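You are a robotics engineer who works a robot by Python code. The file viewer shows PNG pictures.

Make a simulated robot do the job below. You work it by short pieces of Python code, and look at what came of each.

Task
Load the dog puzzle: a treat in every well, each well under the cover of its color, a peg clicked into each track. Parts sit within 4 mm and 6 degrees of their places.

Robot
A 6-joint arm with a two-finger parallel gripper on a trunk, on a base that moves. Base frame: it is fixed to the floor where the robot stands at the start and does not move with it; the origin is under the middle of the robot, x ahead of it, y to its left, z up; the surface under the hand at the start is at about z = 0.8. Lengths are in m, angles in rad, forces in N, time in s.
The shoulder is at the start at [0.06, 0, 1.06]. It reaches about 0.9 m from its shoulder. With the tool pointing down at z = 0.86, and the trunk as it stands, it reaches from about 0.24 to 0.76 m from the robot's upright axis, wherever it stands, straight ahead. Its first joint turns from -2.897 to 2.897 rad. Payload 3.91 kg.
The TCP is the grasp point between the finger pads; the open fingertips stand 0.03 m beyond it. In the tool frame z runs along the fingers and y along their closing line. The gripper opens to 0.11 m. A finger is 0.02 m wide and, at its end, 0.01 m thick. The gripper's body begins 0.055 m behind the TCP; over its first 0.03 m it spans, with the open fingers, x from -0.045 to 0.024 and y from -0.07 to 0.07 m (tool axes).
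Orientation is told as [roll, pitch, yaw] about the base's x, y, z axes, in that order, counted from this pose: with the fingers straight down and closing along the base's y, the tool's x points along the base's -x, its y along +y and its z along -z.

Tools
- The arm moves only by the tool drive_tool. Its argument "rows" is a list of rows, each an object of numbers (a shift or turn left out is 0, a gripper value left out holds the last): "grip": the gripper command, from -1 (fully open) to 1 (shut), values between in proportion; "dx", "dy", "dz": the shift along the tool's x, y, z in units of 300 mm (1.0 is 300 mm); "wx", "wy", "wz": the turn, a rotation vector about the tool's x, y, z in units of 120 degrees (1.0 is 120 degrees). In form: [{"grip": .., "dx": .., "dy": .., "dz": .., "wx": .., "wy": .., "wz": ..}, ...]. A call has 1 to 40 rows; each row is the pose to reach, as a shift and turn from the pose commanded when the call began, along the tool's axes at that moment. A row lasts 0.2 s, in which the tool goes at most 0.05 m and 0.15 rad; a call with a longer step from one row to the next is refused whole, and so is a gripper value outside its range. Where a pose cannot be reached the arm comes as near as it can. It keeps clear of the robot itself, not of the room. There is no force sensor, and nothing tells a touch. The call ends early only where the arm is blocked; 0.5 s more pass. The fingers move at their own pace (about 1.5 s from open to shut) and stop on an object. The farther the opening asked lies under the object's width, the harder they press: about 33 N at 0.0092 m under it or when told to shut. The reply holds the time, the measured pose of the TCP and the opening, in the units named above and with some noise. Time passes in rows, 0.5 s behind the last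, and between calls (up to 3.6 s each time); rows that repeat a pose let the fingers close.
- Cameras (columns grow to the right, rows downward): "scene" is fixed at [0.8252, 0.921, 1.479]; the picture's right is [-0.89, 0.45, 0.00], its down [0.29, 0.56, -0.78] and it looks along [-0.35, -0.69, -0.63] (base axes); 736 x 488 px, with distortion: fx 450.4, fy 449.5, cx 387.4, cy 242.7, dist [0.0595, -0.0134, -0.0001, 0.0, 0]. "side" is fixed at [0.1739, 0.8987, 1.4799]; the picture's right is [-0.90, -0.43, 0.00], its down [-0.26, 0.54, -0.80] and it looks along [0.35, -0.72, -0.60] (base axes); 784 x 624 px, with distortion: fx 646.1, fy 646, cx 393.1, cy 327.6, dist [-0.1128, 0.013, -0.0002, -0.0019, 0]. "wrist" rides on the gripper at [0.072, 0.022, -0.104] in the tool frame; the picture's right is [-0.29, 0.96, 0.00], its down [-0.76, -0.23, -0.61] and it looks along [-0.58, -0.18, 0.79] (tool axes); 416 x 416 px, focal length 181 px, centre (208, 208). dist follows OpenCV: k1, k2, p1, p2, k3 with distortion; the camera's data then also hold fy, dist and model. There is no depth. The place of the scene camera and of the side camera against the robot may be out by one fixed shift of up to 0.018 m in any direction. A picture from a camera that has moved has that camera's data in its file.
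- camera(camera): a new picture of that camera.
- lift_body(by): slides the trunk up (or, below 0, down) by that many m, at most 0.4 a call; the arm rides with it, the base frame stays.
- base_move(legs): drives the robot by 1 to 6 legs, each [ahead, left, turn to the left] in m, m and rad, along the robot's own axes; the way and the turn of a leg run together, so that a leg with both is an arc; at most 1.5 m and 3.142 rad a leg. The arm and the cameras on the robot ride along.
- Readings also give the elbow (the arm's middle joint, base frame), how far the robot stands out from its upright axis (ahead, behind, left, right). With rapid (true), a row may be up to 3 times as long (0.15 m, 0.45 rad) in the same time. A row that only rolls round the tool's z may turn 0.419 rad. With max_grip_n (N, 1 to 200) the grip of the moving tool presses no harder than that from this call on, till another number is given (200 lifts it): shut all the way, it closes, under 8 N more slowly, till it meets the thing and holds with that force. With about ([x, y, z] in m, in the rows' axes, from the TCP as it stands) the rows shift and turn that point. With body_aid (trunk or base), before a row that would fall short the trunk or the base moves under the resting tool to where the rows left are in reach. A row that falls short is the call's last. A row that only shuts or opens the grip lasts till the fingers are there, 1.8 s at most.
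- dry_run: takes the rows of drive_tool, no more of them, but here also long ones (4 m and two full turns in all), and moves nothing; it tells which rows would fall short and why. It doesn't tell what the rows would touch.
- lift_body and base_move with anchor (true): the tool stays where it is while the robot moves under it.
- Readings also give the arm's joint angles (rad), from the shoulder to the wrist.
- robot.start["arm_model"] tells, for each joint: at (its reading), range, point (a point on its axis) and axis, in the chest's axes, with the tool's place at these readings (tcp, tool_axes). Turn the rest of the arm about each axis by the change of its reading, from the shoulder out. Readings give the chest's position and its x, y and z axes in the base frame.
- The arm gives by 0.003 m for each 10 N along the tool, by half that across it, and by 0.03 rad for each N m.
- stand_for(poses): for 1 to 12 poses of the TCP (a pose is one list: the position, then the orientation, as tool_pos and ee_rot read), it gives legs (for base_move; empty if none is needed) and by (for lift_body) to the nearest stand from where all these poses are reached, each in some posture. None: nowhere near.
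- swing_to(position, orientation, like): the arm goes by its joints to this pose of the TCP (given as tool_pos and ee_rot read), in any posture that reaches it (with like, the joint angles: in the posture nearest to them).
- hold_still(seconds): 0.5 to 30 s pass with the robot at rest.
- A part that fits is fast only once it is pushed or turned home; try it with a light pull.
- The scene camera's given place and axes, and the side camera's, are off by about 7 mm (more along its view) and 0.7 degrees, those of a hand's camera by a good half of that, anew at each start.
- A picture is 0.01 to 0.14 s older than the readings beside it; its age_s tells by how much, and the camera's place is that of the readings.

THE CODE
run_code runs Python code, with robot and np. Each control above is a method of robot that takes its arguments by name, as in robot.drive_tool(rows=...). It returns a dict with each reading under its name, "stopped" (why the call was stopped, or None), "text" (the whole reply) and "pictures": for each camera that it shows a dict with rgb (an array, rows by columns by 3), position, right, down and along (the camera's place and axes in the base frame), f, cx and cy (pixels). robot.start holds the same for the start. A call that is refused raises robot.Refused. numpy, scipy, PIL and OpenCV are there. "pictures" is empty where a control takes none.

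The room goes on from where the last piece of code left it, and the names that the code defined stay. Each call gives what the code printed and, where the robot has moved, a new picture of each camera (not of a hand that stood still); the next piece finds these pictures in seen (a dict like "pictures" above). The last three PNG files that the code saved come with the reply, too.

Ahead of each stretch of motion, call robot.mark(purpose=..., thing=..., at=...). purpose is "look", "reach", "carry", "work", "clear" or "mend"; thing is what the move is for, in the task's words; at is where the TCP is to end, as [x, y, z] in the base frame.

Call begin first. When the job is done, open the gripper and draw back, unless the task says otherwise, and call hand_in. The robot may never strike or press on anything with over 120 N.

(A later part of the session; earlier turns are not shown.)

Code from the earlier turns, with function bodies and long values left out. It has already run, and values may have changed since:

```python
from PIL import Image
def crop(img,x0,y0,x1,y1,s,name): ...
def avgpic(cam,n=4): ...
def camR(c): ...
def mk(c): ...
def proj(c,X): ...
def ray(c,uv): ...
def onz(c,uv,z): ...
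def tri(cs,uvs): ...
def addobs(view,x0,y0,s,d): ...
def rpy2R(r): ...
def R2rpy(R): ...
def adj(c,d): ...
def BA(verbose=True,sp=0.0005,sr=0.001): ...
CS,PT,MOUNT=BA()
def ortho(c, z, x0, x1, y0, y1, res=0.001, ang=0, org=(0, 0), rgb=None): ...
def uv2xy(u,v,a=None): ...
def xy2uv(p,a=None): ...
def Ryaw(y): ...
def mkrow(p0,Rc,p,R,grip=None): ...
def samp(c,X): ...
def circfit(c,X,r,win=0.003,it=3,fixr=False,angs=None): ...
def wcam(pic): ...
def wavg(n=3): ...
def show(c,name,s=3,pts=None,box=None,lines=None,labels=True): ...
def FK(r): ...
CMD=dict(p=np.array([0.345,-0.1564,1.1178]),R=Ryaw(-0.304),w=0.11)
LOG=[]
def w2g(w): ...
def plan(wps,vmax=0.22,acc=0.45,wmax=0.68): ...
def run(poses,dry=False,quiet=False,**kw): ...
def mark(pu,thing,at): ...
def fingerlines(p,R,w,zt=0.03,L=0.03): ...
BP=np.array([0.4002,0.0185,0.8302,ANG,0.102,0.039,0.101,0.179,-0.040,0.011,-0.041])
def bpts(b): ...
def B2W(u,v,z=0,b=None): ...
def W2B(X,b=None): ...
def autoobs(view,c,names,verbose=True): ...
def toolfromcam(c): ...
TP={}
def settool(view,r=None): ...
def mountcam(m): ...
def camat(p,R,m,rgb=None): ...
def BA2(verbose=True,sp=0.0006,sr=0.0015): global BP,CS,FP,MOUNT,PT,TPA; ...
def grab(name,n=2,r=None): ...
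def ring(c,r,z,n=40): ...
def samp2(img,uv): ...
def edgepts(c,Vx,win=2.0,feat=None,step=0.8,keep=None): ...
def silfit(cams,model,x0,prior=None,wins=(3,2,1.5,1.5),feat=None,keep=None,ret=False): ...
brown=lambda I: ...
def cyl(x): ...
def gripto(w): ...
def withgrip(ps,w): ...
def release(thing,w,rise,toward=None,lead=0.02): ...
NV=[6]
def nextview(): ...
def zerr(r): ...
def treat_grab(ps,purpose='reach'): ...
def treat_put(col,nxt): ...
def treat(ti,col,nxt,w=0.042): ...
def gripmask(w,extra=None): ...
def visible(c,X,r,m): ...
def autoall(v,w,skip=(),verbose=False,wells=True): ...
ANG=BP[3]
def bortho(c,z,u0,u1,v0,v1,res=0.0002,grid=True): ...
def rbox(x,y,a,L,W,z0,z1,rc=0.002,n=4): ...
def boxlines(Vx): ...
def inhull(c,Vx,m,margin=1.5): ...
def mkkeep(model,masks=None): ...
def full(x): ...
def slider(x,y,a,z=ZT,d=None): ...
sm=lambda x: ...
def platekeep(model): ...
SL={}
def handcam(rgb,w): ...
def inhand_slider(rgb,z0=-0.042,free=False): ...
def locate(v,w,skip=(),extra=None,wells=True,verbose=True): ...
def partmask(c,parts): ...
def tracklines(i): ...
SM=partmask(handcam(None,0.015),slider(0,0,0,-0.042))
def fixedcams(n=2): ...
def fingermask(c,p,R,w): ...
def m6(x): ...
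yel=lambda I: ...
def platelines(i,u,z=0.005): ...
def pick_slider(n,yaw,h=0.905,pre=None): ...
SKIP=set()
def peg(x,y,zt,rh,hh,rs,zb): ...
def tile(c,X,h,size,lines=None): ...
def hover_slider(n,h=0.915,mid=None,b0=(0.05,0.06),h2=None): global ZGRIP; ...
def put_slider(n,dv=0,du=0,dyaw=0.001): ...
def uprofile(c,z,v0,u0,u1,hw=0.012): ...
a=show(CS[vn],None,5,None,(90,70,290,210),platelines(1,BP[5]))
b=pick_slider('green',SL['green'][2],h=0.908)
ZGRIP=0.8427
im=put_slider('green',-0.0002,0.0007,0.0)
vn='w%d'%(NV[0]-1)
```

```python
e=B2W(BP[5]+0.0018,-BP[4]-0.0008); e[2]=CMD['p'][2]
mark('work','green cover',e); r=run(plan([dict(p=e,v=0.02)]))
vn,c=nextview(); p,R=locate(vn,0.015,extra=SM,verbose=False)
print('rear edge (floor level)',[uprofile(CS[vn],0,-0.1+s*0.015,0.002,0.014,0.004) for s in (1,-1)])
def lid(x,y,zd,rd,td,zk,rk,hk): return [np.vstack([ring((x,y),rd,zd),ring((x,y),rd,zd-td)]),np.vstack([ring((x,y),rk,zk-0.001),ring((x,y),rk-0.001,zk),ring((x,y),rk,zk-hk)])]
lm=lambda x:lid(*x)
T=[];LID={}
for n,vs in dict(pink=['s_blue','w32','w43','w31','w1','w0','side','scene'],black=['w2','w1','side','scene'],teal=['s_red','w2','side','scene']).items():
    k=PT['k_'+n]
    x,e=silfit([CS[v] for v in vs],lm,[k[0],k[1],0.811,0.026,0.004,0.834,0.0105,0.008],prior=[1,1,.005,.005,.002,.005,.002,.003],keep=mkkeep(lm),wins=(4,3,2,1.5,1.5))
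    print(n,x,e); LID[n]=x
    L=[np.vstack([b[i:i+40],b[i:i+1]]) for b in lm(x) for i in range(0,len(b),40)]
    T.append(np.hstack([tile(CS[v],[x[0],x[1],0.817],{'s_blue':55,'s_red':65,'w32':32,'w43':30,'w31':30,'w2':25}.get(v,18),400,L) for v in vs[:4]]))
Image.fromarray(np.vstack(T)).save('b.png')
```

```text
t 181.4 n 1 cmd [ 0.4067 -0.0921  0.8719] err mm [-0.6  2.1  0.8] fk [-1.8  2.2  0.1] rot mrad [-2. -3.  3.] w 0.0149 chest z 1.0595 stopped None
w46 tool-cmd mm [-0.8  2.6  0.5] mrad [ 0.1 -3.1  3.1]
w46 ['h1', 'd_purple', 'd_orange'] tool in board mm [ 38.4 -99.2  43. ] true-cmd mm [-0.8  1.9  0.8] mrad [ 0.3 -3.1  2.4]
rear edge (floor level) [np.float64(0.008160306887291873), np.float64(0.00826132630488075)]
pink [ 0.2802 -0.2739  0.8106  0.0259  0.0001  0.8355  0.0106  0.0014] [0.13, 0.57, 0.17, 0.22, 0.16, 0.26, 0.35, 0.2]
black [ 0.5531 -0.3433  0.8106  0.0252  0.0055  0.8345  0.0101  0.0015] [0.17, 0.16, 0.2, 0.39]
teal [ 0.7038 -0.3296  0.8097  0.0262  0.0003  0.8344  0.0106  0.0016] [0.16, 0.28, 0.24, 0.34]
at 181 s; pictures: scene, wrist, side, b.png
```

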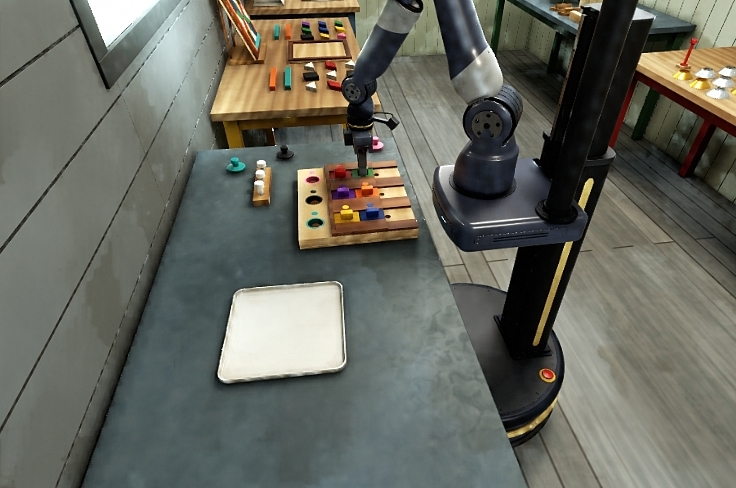

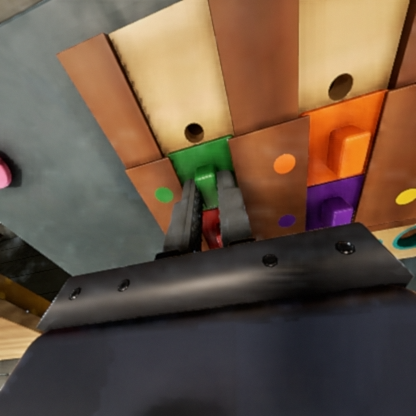

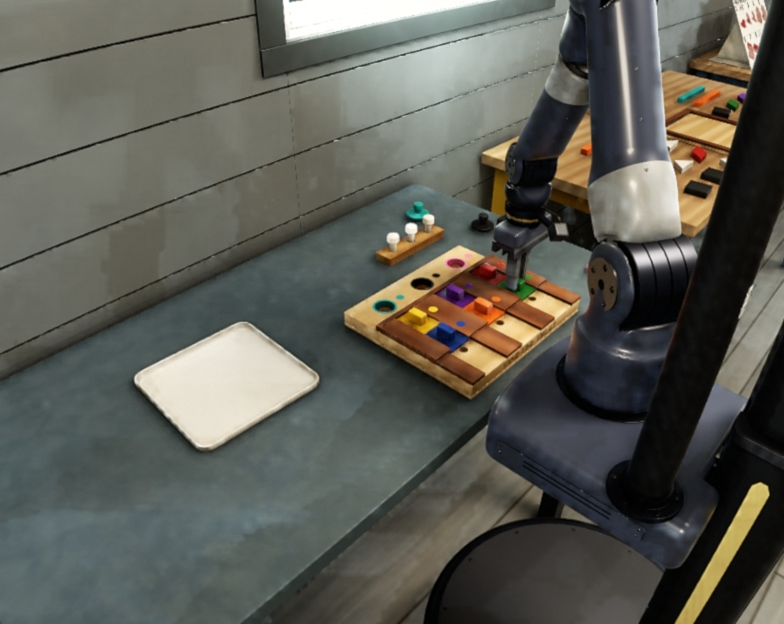

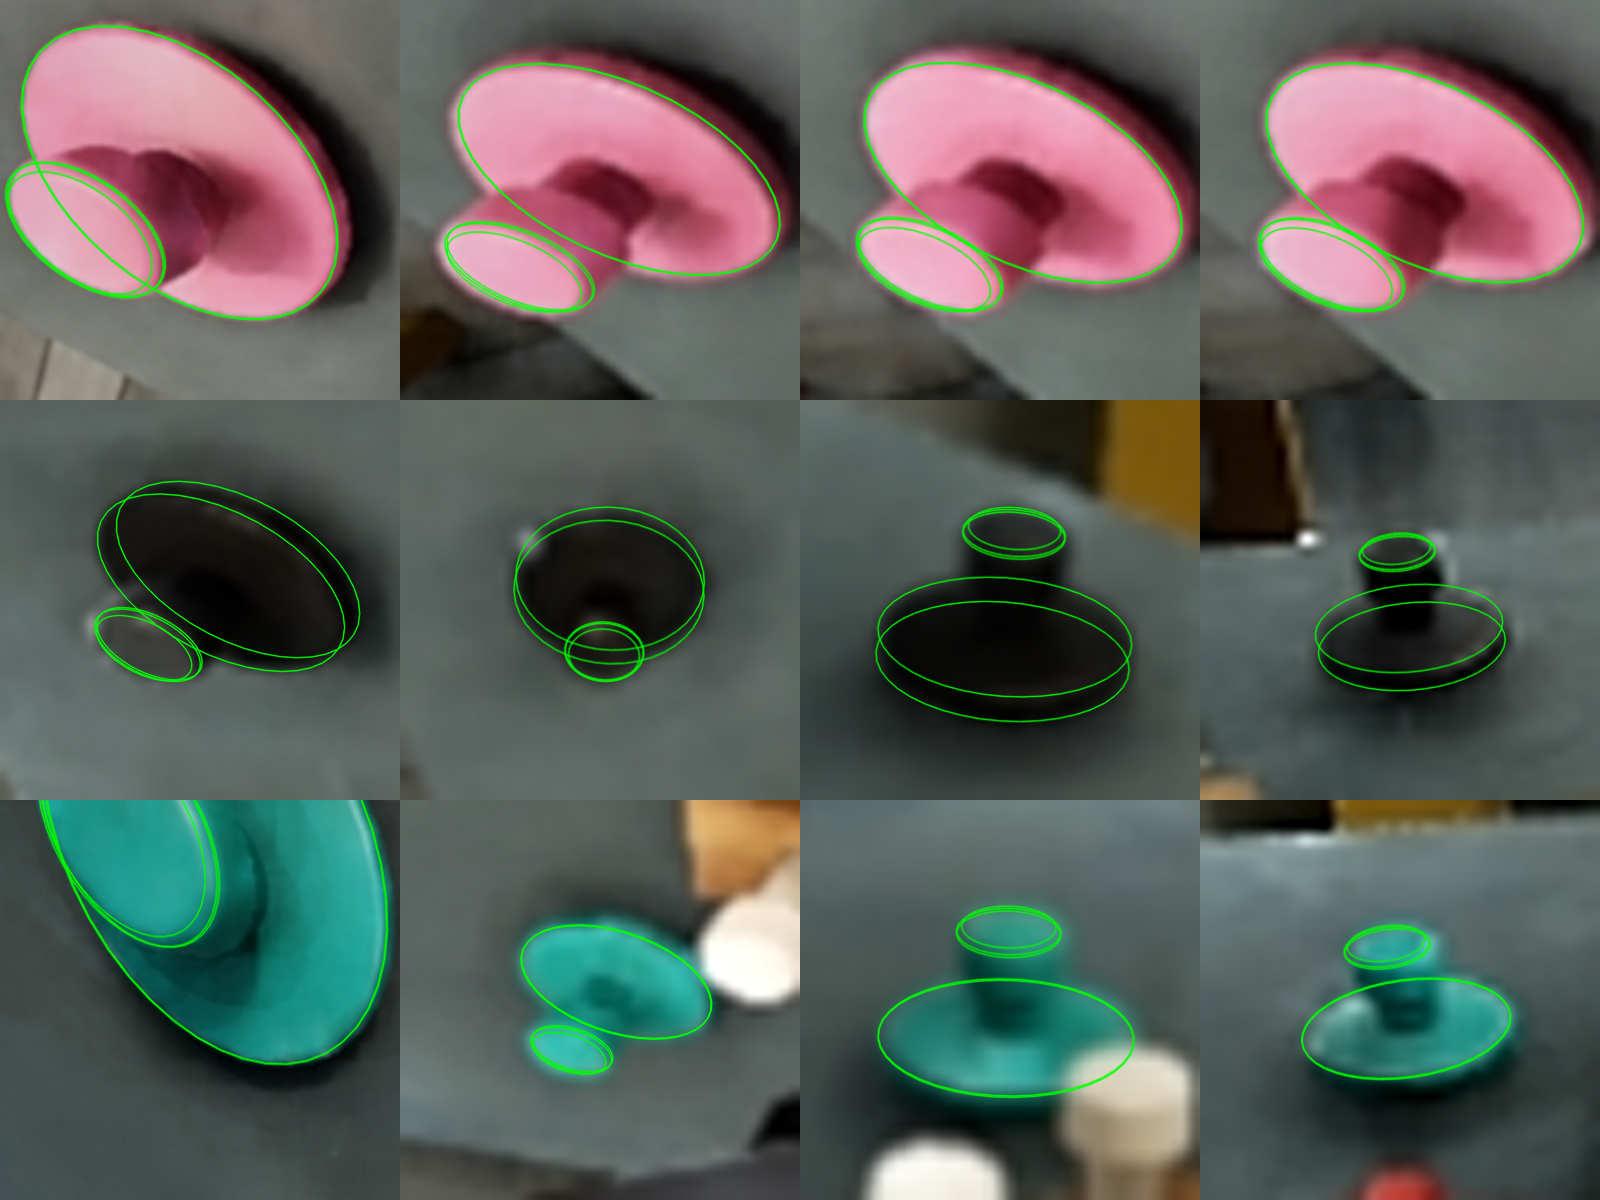

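```python
def lid(x,y,zd,td=0.001): return [np.vstack([ring((x,y),0.026,zd),ring((x,y),0.026,zd-td)]),np.vstack([ring((x,y),0.0105,zd+0.0235),ring((x,y),0.0095,zd+0.0245),ring((x,y),0.0105,zd+0.012)])]
def lidlines(parts): return [np.vstack([b[i:i+40],b[i:i+1]]) for b in parts for i in range(0,len(b),40)]
ZL=0.848
def pick_lid(n,yaw,pitch=0,h=0.908):
    x=LID[n]; R=rpy2R([0,pitch,yaw])
    g=np.array([x[0],x[1],0.828])-R[:,2]*0.02      # pad point 20 mm beyond the TCP meets the knob's middle
    ps=plan([dict(p=(g[0],g[1],h),rpy=[0,pitch,yaw],w=0.042,b=(0.05,0.03)),dict(p=g,v=0.08)])
    assert 'every' in run(ps,dry=True), run(ps,dry=True)
    mark('reach',n+' cover',g); r=run(ps)
    assert zerr(r)<0.003
    c=grab('l_'+n); c['mask']=gripmask(0.042)
    m=lambda y:lid(y[0],y[1],0.810)
    y,e=silfit([c],m,x[:2],keep=platekeep(m)); p,R=TP['l_'+n]; d=R.T@(np.r_[y,0.828]-p)
    print('knob in tool mm',(d*1e3).round(1),e,y)
    return show(c,None,5,None,(130,110,300,250),lidlines(m(y)))
release('green cover',0.022,0.042,LID['pink'])
vn,c=nextview(); locate(vn,0.022,verbose=False)
a=show(CS[vn],None,5,None,(130,70,330,210),platelines(0,BP[5]))
b=pick_lid('pink',ANG)
Image.fromarray(np.hstack([a,b])).save('a.png')
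```

```text
t 183.0 n 5 cmd [ 0.3953 -0.1085  0.9139] err mm [ 0.4  0.5 -1.4] fk [-0.1  0.1 -0.7] rot mrad [ 0. -3.  3.] w 0.0222 chest z 1.0594 stopped None
w47 tool-cmd mm [-0.1  0.6 -0.7] mrad [ 1.6 -4.2  3. ]
w47 ['h0', 'h1', 'd_purple', 'd_orange', 'd_yellow'] tool in board mm [  33.6 -119.6   83.8] true-cmd mm [-0.1  0.2 -0.3] mrad [ 1.7 -4.2  1.9]
t 185.5 n 10 cmd [ 0.2802 -0.2739  0.848 ] err mm [-0.1  0.1  0.1] fk [-1.4  1.3 -0.6] rot mrad [ 3. -1. -2.] w 0.0413 chest z 1.0601 stopped None
l_pink tool-cmd mm [-0.1  0.2  0.1] mrad [ 1.8 -1.4 -2.3]
knob in tool mm [-1.1 -0.4 20.1] [0.25] [ 0.2811 -0.2743]
at 185 s; pictures: scene, wrist, side, a.png
```

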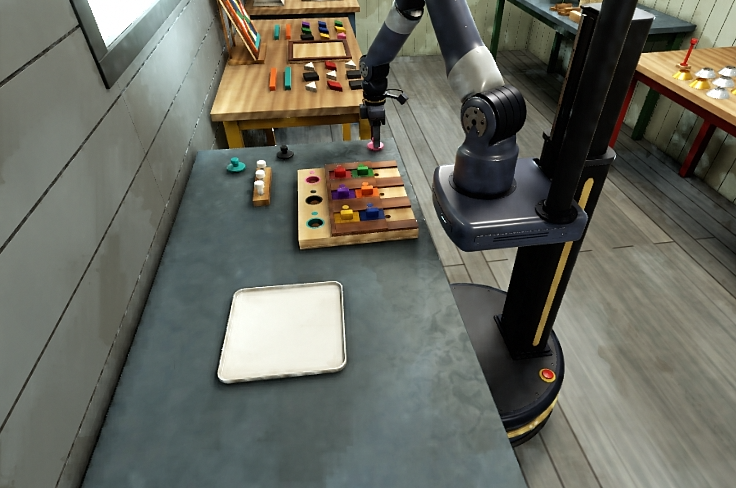

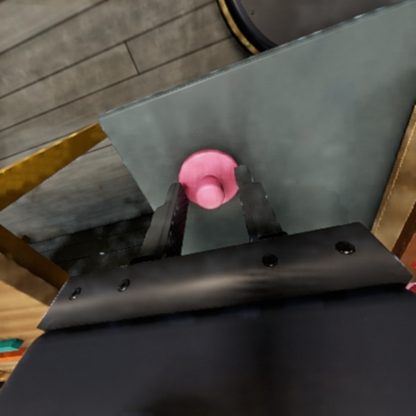

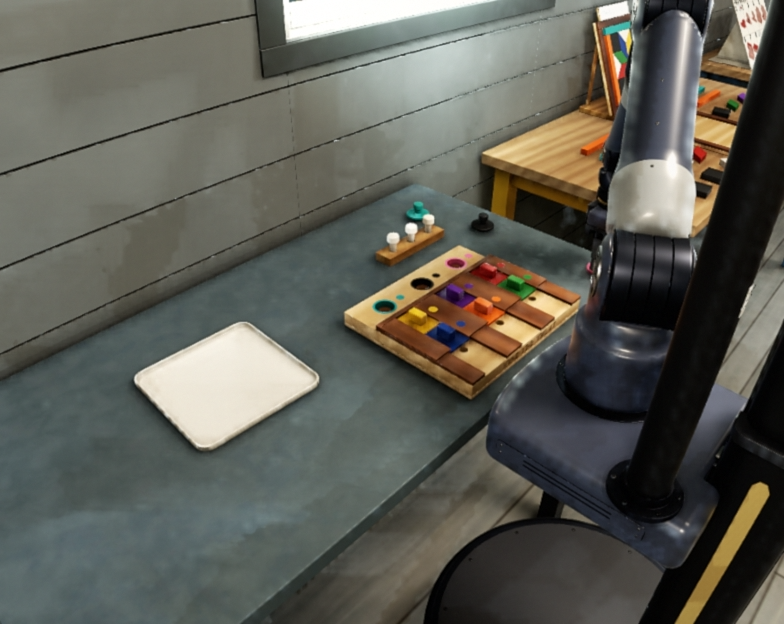

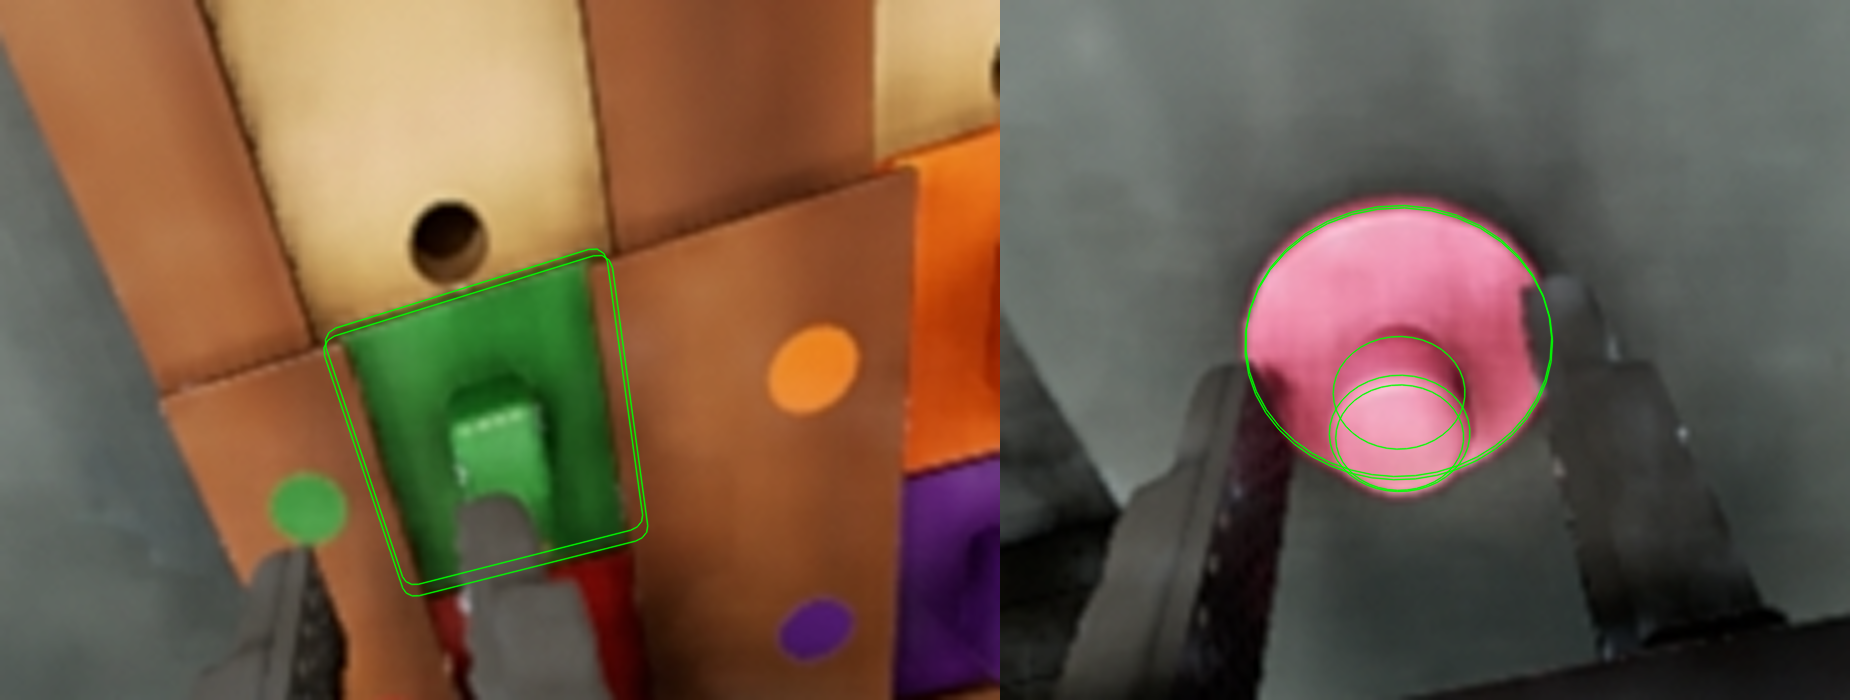

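```python
def hover_lid(n,yaw,pitch=0,h=0.915,mid=None,b0=(0.04,0.05),off=(0,0)):
    global ZGRIP,LOFF
    r=run([gripto(0.015)])
    assert 0.018<r['width']<0.023
    g=CMD['p'].copy(); ZGRIP=g[2]; R=rpy2R([0,pitch,yaw])
    wl=PT['w_'+n]; e=np.array([wl[0]-off[0],wl[1]-off[1],0])-R[:,2]*0.02; e[2]=g[2]+0.040
    ps=plan([dict(p=(g[0],g[1],h),b=b0)]+(mid or [])+[dict(p=(e[0],e[1],h),rpy=[0,pitch,yaw],b=(0.04,0.018),v=0.2),dict(p=e,v=0.07)])
    assert 'every' in run(ps,dry=True), run(ps,dry=True)
    mark('carry',n+' cover',e); r=run(ps)
    vn,c=nextview()
    zd=0.8103+TP[vn][0][2]-ZGRIP
    p,R=locate(vn,0.021,extra=partmask(c,lid(wl[0],wl[1],zd,0.005)),skip=SKIP)
    c=CS[vn]; c['mask']=gripmask(0.021); zd=0.8103+p[2]-ZGRIP
    out=[]
    for td in (0.001,0.005):
        m=lambda y:lid(y[0],y[1],zd,td)
        y,e2=silfit([c],m,wl[:2],keep=platekeep(m)); print('td',td,'lid - well mm',((y-wl[:2])*1e3).round(2),e2); out.append(y)
        yb=y
    m=lambda y:lid(y[0],y[1],y[2],0.005)
    fc=fixedcams()
    for k in fc: k['mask']=fingermask(k,p,R,0.021)
    y,e2=silfit([c]+fc,m,[*wl[:2],zd],keep=platekeep(m)); print('3 cams',((y-[*wl[:2],zd])*1e3).round(2),e2)
    return np.hstack([show(c,None,7,None,(150,120,270,220),lidlines(lid(*yb,zd,0.005))[:2]),show(c,None,7,None,(150,120,270,220))])
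Image.fromarray(hover_lid('pink',ANG,off=(0.001,0))).save('a.png')
```

```text
t 186.8 n 1 cmd [ 0.2802 -0.2739  0.848 ] err mm [-0.1 -0.2  0.6] fk [-2.1  0.6  0.8] rot mrad [ 3. -1. -2.] w 0.0206 chest z 1.0602 stopped None
t 190.2 n 12 cmd [ 0.5353 -0.1321  0.888 ] err mm [-0.5 -0.4 -1.4] fk [-0.9  0.4 -0.1] rot mrad [ 3.  1. -2.] w 0.0206 chest z 1.0595 stopped None
w48 tool-cmd mm [-0.8  0.1 -0.7] mrad [ 3.2 -1.4 -1.9]
w48 d_red r7.8 e0.04 d(-0.3,-0.3); d_purple r7.9 e0.03 d(-0.4,-0.5); w_black r21.3 e0.09 d(-0.5,-0.4); d_black r7.5 e0.06 d(-0.4,-0.3)
w48 ['d_red', 'd_purple', 'w_black', 'd_black'] tool in board mm [ 173.9 -100.    57.8] true-cmd mm [-0.4  0.4 -0.5] mrad [ 3.2 -1.2 -2.3]
td 0.001 lid - well mm [-0.64 -0.12] [0.16]
td 0.005 lid - well mm [ 0.52 -0.85] [0.27]
3 cams [ 0.06 -0.63  0.63] [0.35, 0.24, 0.48]
at 190 s; pictures: scene, wrist, side, a.png
```

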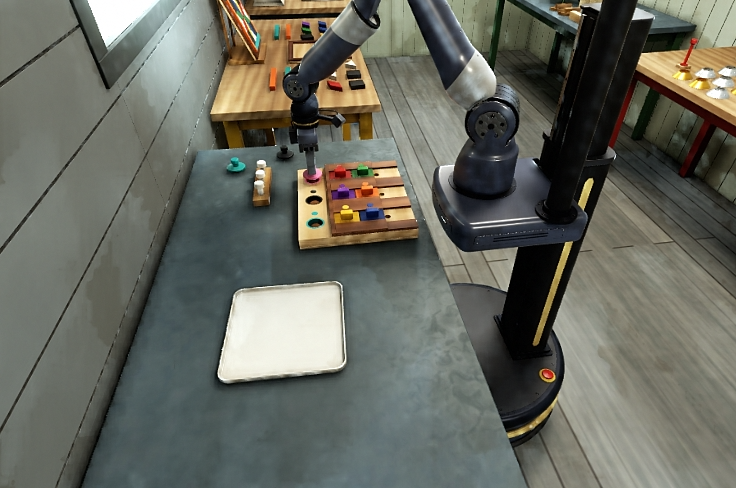

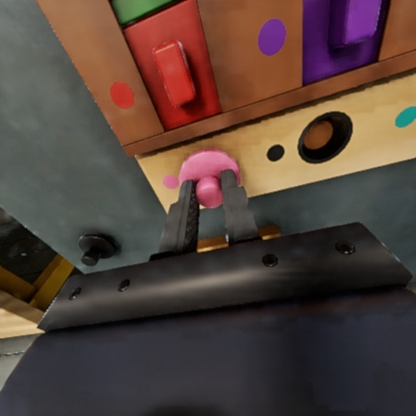

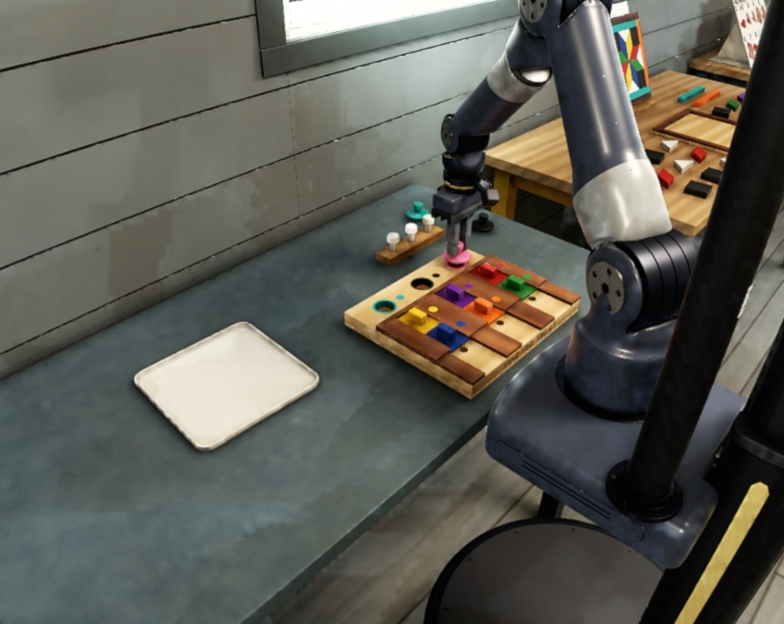

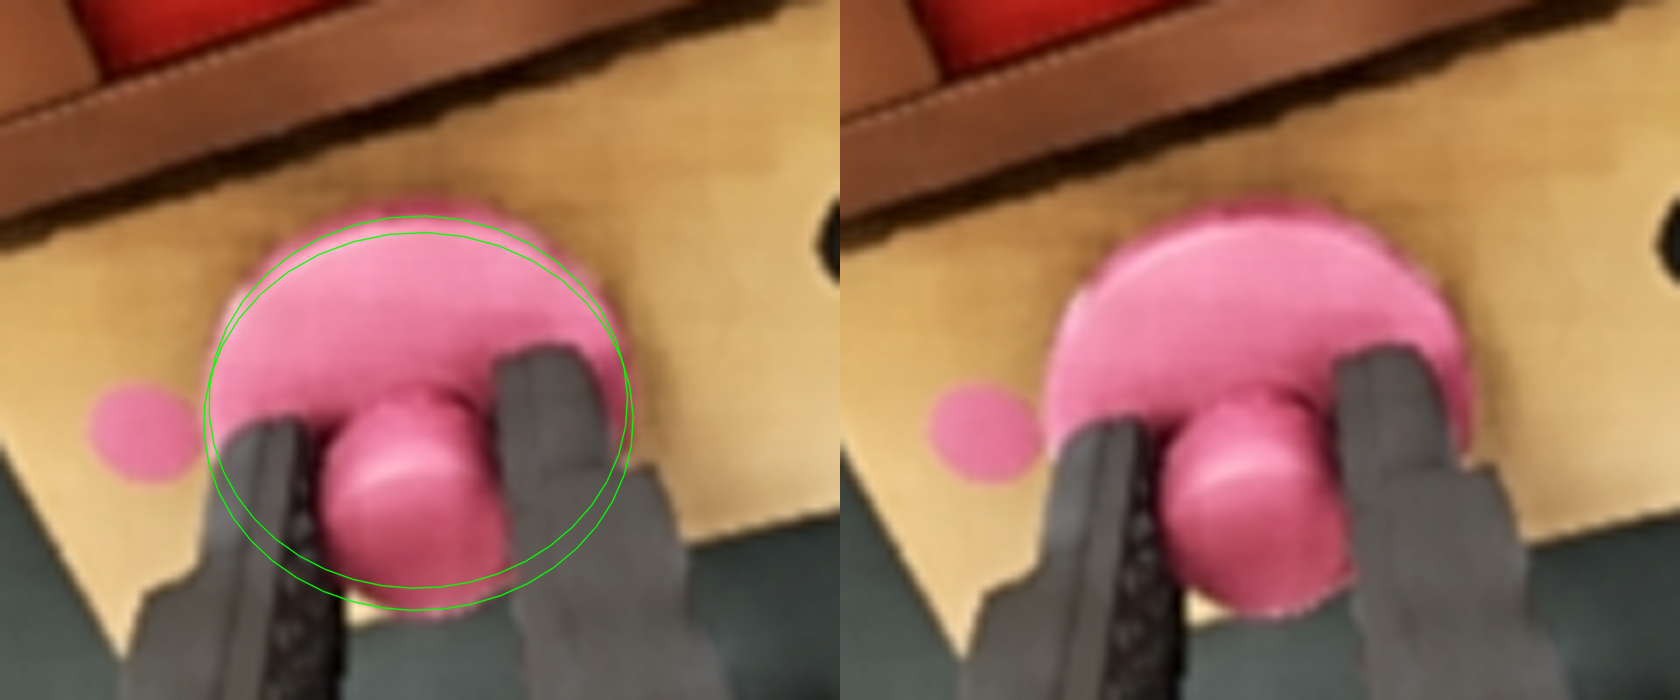

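```python
def put_lid(n,dx,dy):
    e=CMD['p']+[dx,dy,0]; e[2]=ZGRIP+0.025-0.0035
    m=e.copy(); m[2]=ZGRIP+0.033
    mark('carry',n+' cover',e); r=run(plan([dict(p=m,v=0.04,b=0.003),dict(p=e,v=0.025)]))
    vn,c=nextview(); wl=PT['w_'+n]
    p,R=locate(vn,0.021,extra=partmask(c,lid(wl[0],wl[1],0.835,0.005)),skip=SKIP,verbose=False)
    print('lid lifted by mm (25 = seated, 30 = on the rim)',((p[2]-ZGRIP)*1e3).round(1))
    fc=fixedcams(); L=lidlines(lid(wl[0],wl[1],0.8352,0.005))[:2]
    return np.hstack([show(CS[vn],None,5,None,(150,120,270,220),L),tile(fc[0],wl,25,500),tile(fc[1],wl,18,500)])
Image.fromarray(put_lid('pink',0.00035,0.0)).save('a.png')
```

```text
t 191.3 n 4 cmd [ 0.5356 -0.1321  0.8695] err mm [-1.   0.7  0.5] fk [-1.5  0.4  1.6] rot mrad [ 3.  1. -2.] w 0.0206 chest z 1.0597 stopped None
w49 tool-cmd mm [-1.3  1.2  1.7] mrad [ 2.7  0.5 -1.6]
w49 ['d_red', 'd_purple', 'w_black', 'd_black'] tool in board mm [174.1 -99.6  41.4] true-cmd mm [-0.4  0.6  1.7] mrad [ 2.5  0.5 -2.2]
lid lifted by mm (25 = seated, 30 = on the rim) 23.2
at 191 s; pictures: scene, wrist, side, a.png
```

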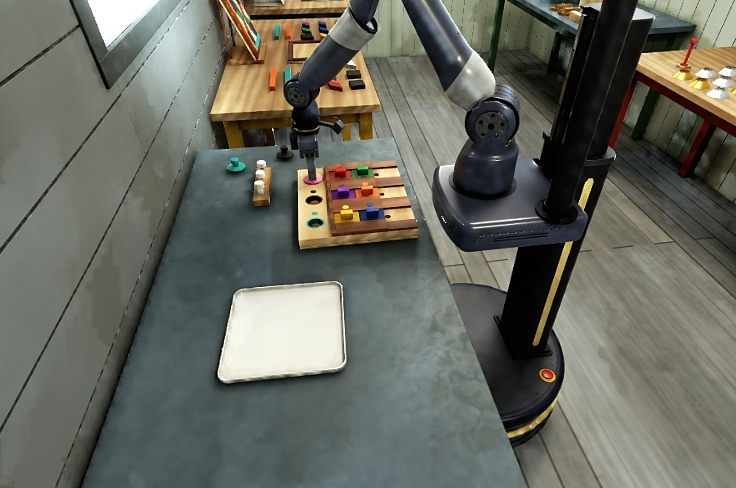

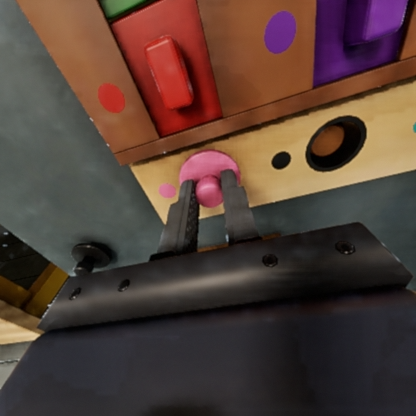

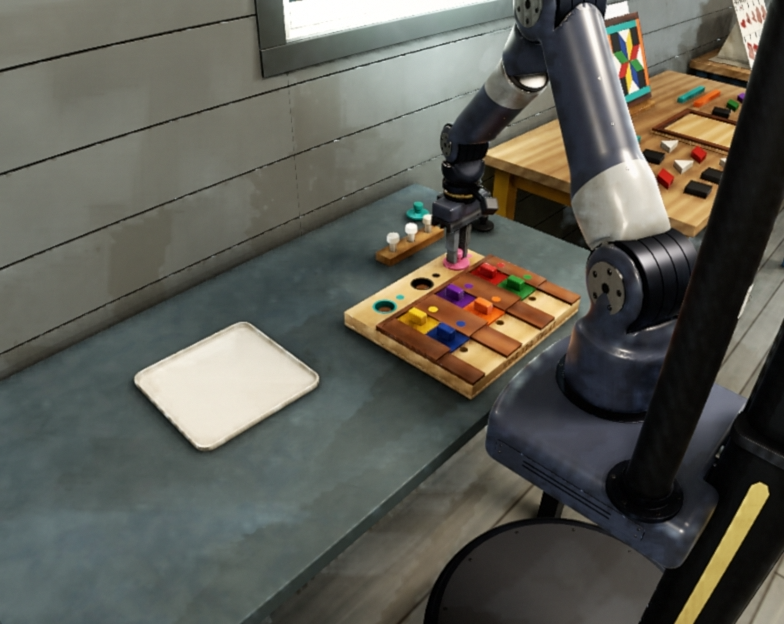

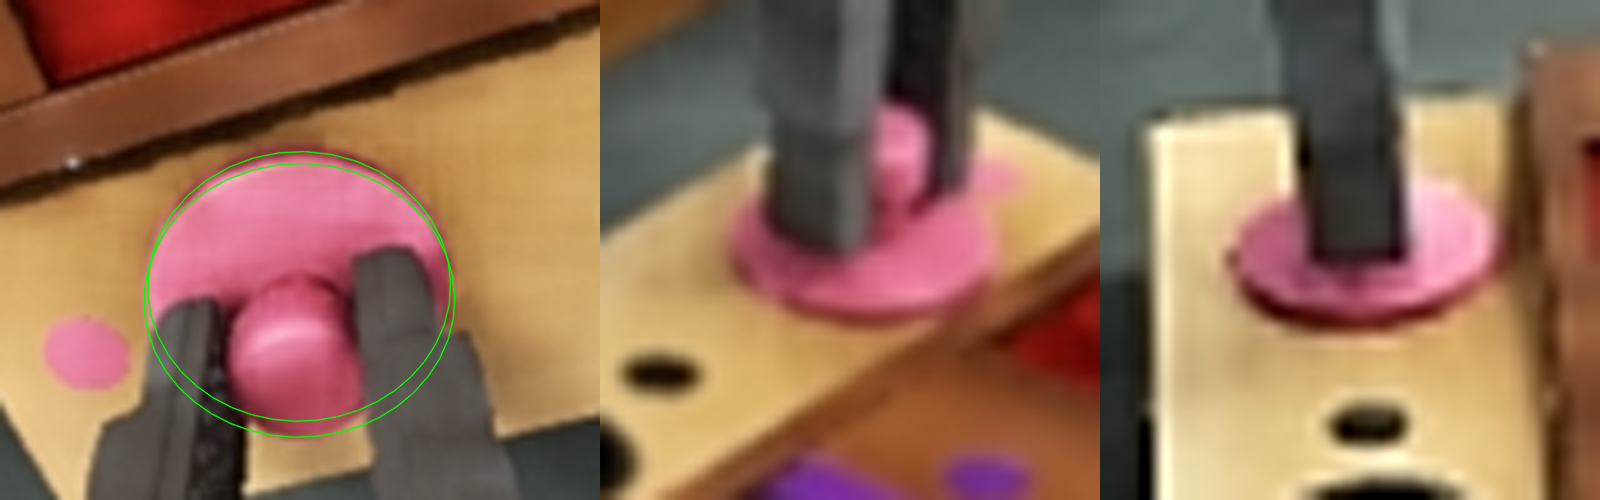

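```python
m=lambda y:lid(y[0],y[1],0.8105,0.0045)
y,e=silfit([CS['w48'],CS['w49'],CS['w2']],m,LID['black'][:2],keep=mkkeep(m)); print(y,e,LID['black'][:2])
LID['black'][:2]=(y+LID['black'][:2])/2
release('pink cover',0.032,0.042,LID['black'])
vn,c=nextview(); wl=PT['w_pink']; SKIP={'w_pink'}
locate(vn,0.032,skip=SKIP,verbose=False)
c=CS[vn]; c['mask']=gripmask(0.032); fc=fixedcams(); m=lambda y:lid(y[0],y[1],y[2])
y,e=silfit([c]+fc,m,[*wl[:2],0.835],keep=platekeep(m)); print('pink lid - well',(y-wl)*1e3,e)
a=show(c,None,5,None,(130,70,330,210),lidlines(lid(wl[0],wl[1],0.8347)))
b=pick_lid('black',ANG,h=0.912)
Image.fromarray(np.hstack([a,b])).save('a.png')
```

```text
[ 0.5534 -0.3427] [0.32, 0.41, 0.26] [ 0.5531 -0.3433]
t 193.0 n 5 cmd [ 0.5373 -0.152   0.9115] err mm [ 0.7 -0.5 -0.8] fk [-0.8  1.1 -1. ] rot mrad [ 3.  1. -2.] w 0.032 chest z 1.0595 stopped None
w50 tool-cmd mm [ 0.3  0.4 -0. ] mrad [ 3.6  2.5 -2. ]
w50 ['d_red', 'd_pink', 'w_black', 'd_black'] tool in board mm [ 182.5 -118.3   81.6] true-cmd mm [ 0.3  0.2 -0.1] mrad [ 3.3  2.5 -2. ]
pink lid - well [ 0.7843 -0.0084  1.4824] [0.14, 0.35, 0.36]
t 195.5 n 10 cmd [ 0.5533 -0.343   0.848 ] err mm [-0.9  0.6 -1.9] fk [-0.9 -0.5 -3.7] rot mrad [ 2.  2. -4.] w 0.0414 chest z 1.0586 stopped None
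l_black tool-cmd mm [-0.3  0.7 -1.6] mrad [ 1.8  1.6 -3.4]
knob in tool mm [-2.7 -0.9 18.4] [0.21] [ 0.5552 -0.3439]
at 196 s; pictures: scene, wrist, side, a.png
```

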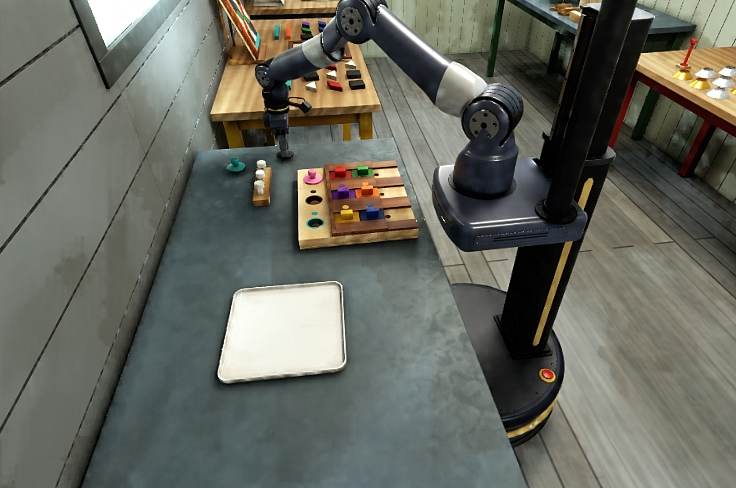

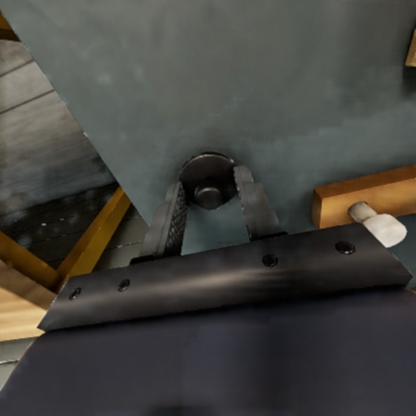

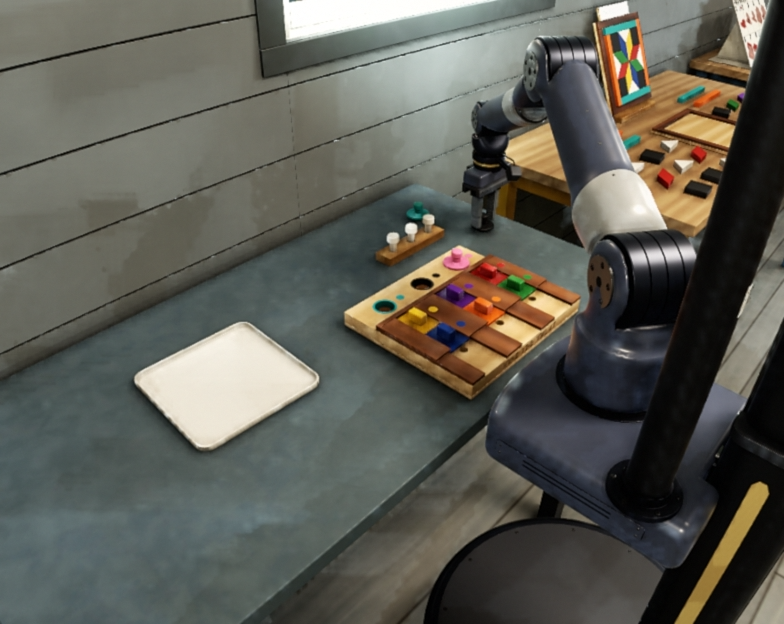

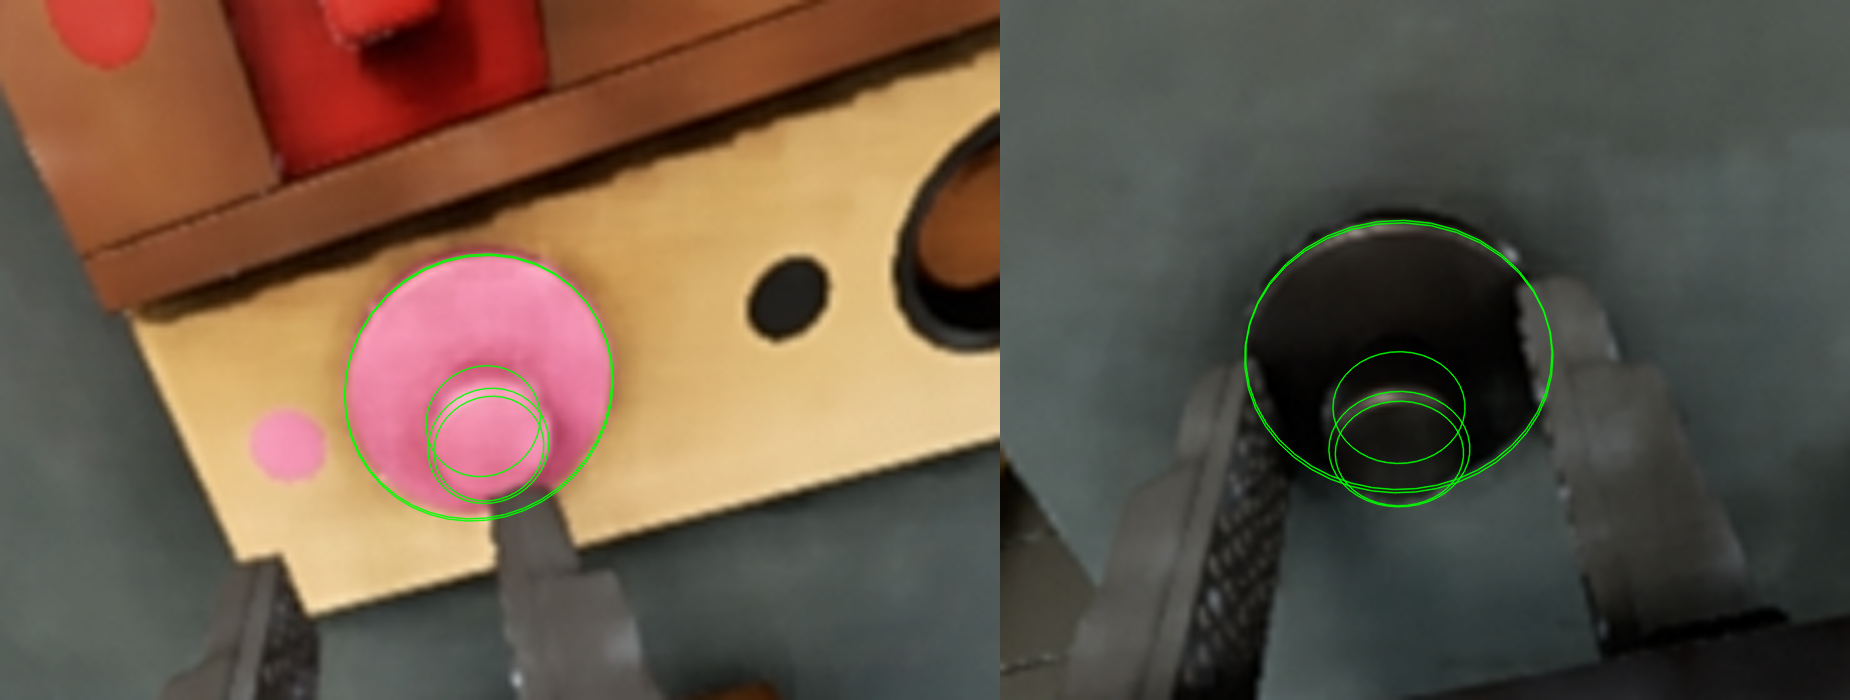

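```python
def hover_lid(n,yaw,pitch=0,h=0.915,mid=None,b0=(0.04,0.05),off=(0,0)):
    global ZGRIP
    r0=LOG[-1]['r']; r=run([gripto(0.015)])
    assert 0.018<r['width']<0.023
    g=CMD['p'].copy(); ZGRIP=np.mean([r['tool_pos'][2],TP['l_'+n][0][2],g[2]]); R=rpy2R([0,pitch,yaw])
    wl=PT['w_'+n]; e=np.array([wl[0]-off[0],wl[1]-off[1],0])-R[:,2]*0.02; e[2]=ZGRIP+0.040
    ps=plan([dict(p=(g[0],g[1],h),b=b0)]+(mid or [])+[dict(p=(e[0],e[1],h),rpy=[0,pitch,yaw],b=(0.035,0.02),v=0.2),dict(p=e,v=0.07)])
    assert 'every' in run(ps,dry=True), run(ps,dry=True)
    mark('carry',n+' cover',e); r=run(ps)
    vn,c=nextview()
    zd=0.8108+TP[vn][0][2]-ZGRIP
    p,R=locate(vn,0.021,extra=partmask(c,lid(wl[0],wl[1],zd,0.005)),skip=SKIP)
    c=CS[vn]; c['mask']=gripmask(0.021); zd=0.8108+p[2]-ZGRIP
    for td in (0.001,0.005):
        m=lambda y:lid(y[0],y[1],zd,td)
        y,e2=silfit([c],m,wl[:2],keep=platekeep(m)); print('td',td,'lid - well mm',((y-wl[:2])*1e3).round(2),e2)
        yb=y
    m=lambda y:lid(y[0],y[1],y[2],0.005)
    fc=fixedcams()
    for k in fc: k['mask']=fingermask(k,p,R,0.021)
    y,e2=silfit([c]+fc,m,[*wl[:2],zd],keep=platekeep(m)); print('3 cams',((y-[*wl[:2],zd])*1e3).round(2),e2)
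    return np.hstack([show(c,None,7,None,(150,120,270,220),lidlines(lid(*wl[:2],zd,0.005))[:2]),show(c,None,7,None,(150,120,270,220))])
Image.fromarray(hover_lid('black',ANG,h=0.925,off=uv2xy(0.0017,0))).save('a.png')
```

```text
t 196.3 n 1 cmd [ 0.5533 -0.343   0.848 ] err mm [-0.9  0.1 -1.4] fk [-0.3 -1.2 -2.6] rot mrad [ 3.  1. -4.] w 0.0206 chest z 1.0586 stopped None
t 199.5 n 14 cmd [ 0.5647 -0.0363  0.887 ] err mm [-0.5  0.5 -0.1] fk [-1.2  1.3 -0.6] rot mrad [ 2.  2. -4.] w 0.0206 chest z 1.0598 stopped None
w51 tool-cmd mm [-0.6  0.7  0.5] mrad [ 1.7  3.2 -2.9]
w51 d_purple r8.0 e0.03 d(-0.2,-0.2); d_yellow r8.0 e0.04 d(-0.0,0.1); d_pink r8.0 e0.11 d(-0.2,-0.5); w_teal r21.4 e0.08 d(0.2,0.1); d_teal r7.4 e0.06 d(0.2,0.0)
w51 ['d_purple', 'd_yellow', 'd_pink', 'w_teal', 'd_teal'] tool in board mm [172.9   0.5  57.3] true-cmd mm [-0.5  0.7  0.1] mrad [ 1.6  3.2 -2.2]
td 0.001 lid - well mm [-1.39  1.07] [0.44]
td 0.005 lid - well mm [-0.3   0.38] [0.22]
3 cams [-0.9   0.63  1.91] [0.32, 0.4, 0.53]
at 199 s; pictures: scene, wrist, side, a.png
```

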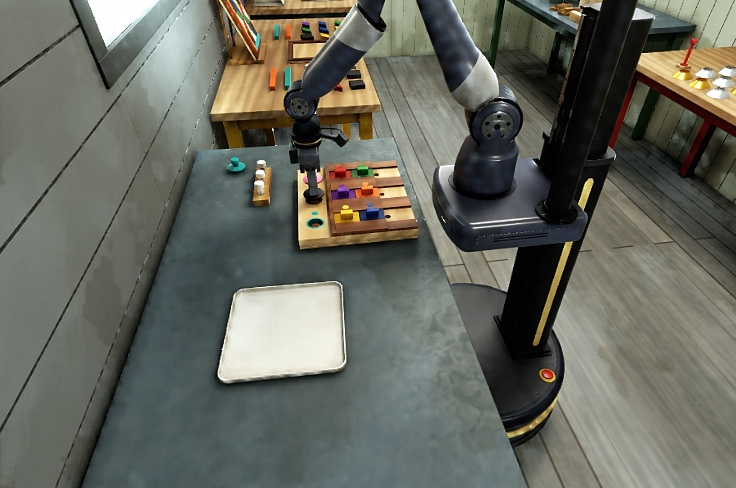

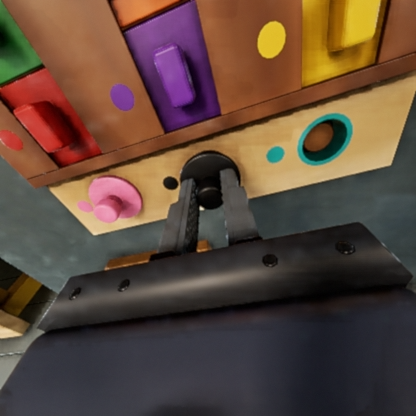

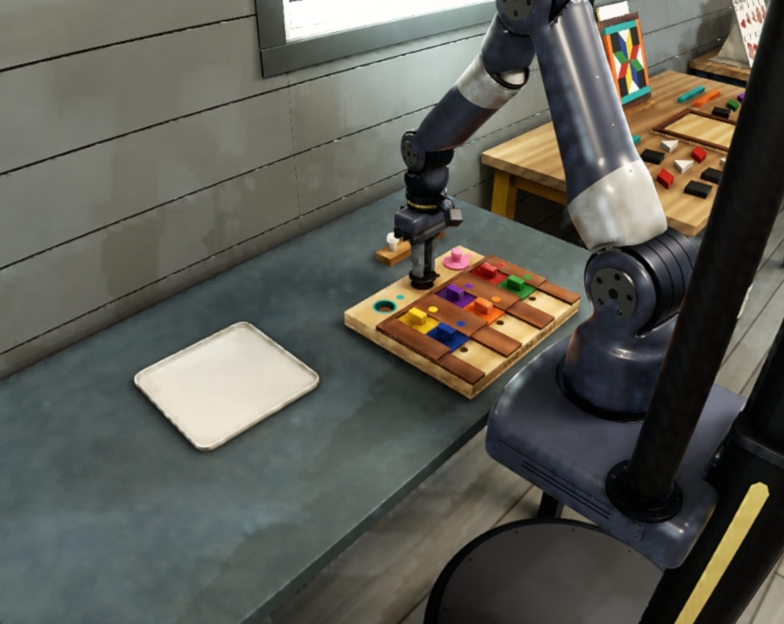

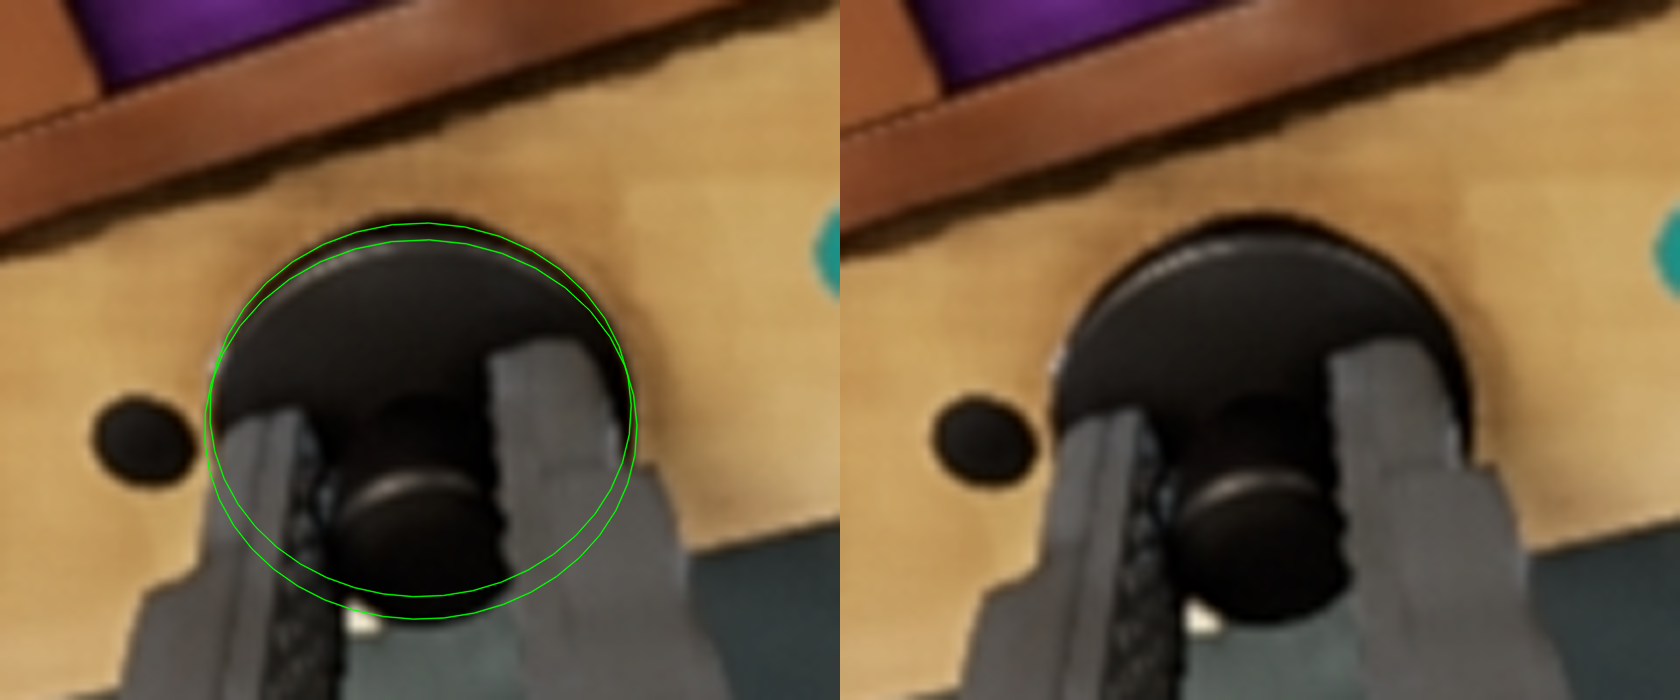

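```python
Image.fromarray(put_lid('black',0.0,-0.0004)).save('a.png')
az=np.arctan2(LID['teal'][1]-0.1565,LID['teal'][0]-0.1898); print('teal azimuth',az,np.hypot(LID['teal'][1]-0.1565,LID['teal'][0]-0.1898))
for pitch in (0,-0.1,-0.15,-0.2):
    R=rpy2R([0,pitch,az]); g=np.array([*LID['teal'][:2],0.828])-R[:,2]*0.02
    print(pitch,R[:,2],robot.dry_run(rows=[mkrow(CMD['p'],CMD['R'],g+[0,0,0.08],R),mkrow(CMD['p'],CMD['R'],g,R)])['text'][:150])
```

```text
t 200.6 n 4 cmd [ 0.5647 -0.0367  0.8685] err mm [-0.7  1.1  0.7] fk [-0.9  1.5  1. ] rot mrad [ 2.  3. -1.] w 0.0206 chest z 1.06 stopped None
w52 tool-cmd mm [-0.4  1.3  0.4] mrad [ 1.8  2.7 -1. ]
w52 ['d_purple', 'd_yellow', 'd_pink', 'w_teal', 'd_teal'] tool in board mm [173.5   0.2  39.7] true-cmd mm [-0.1  0.7  1. ] mrad [ 1.6  2.9 -1.2]
lid lifted by mm (25 = seated, 30 = on the rim) 22.5
teal azimuth -0.7574824443695715 0.7074871388253174
0 [ 0.  0. -1.] would fall short: row 1, 2 (row 1: joint 3 at its end (1 is at the shoulder); short by 0.011 m and 0.017 rad; no clear posture reaches the last pose f
-0.1 [ 0.0725 -0.0686 -0.995 ] every row is in reach
-0.15 [ 0.1086 -0.1027 -0.9888] every row is in reach
-0.2 [ 0.1443 -0.1365 -0.9801] every row is in reach
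at 201 s; pictures: scene, wrist, side, a.png
```

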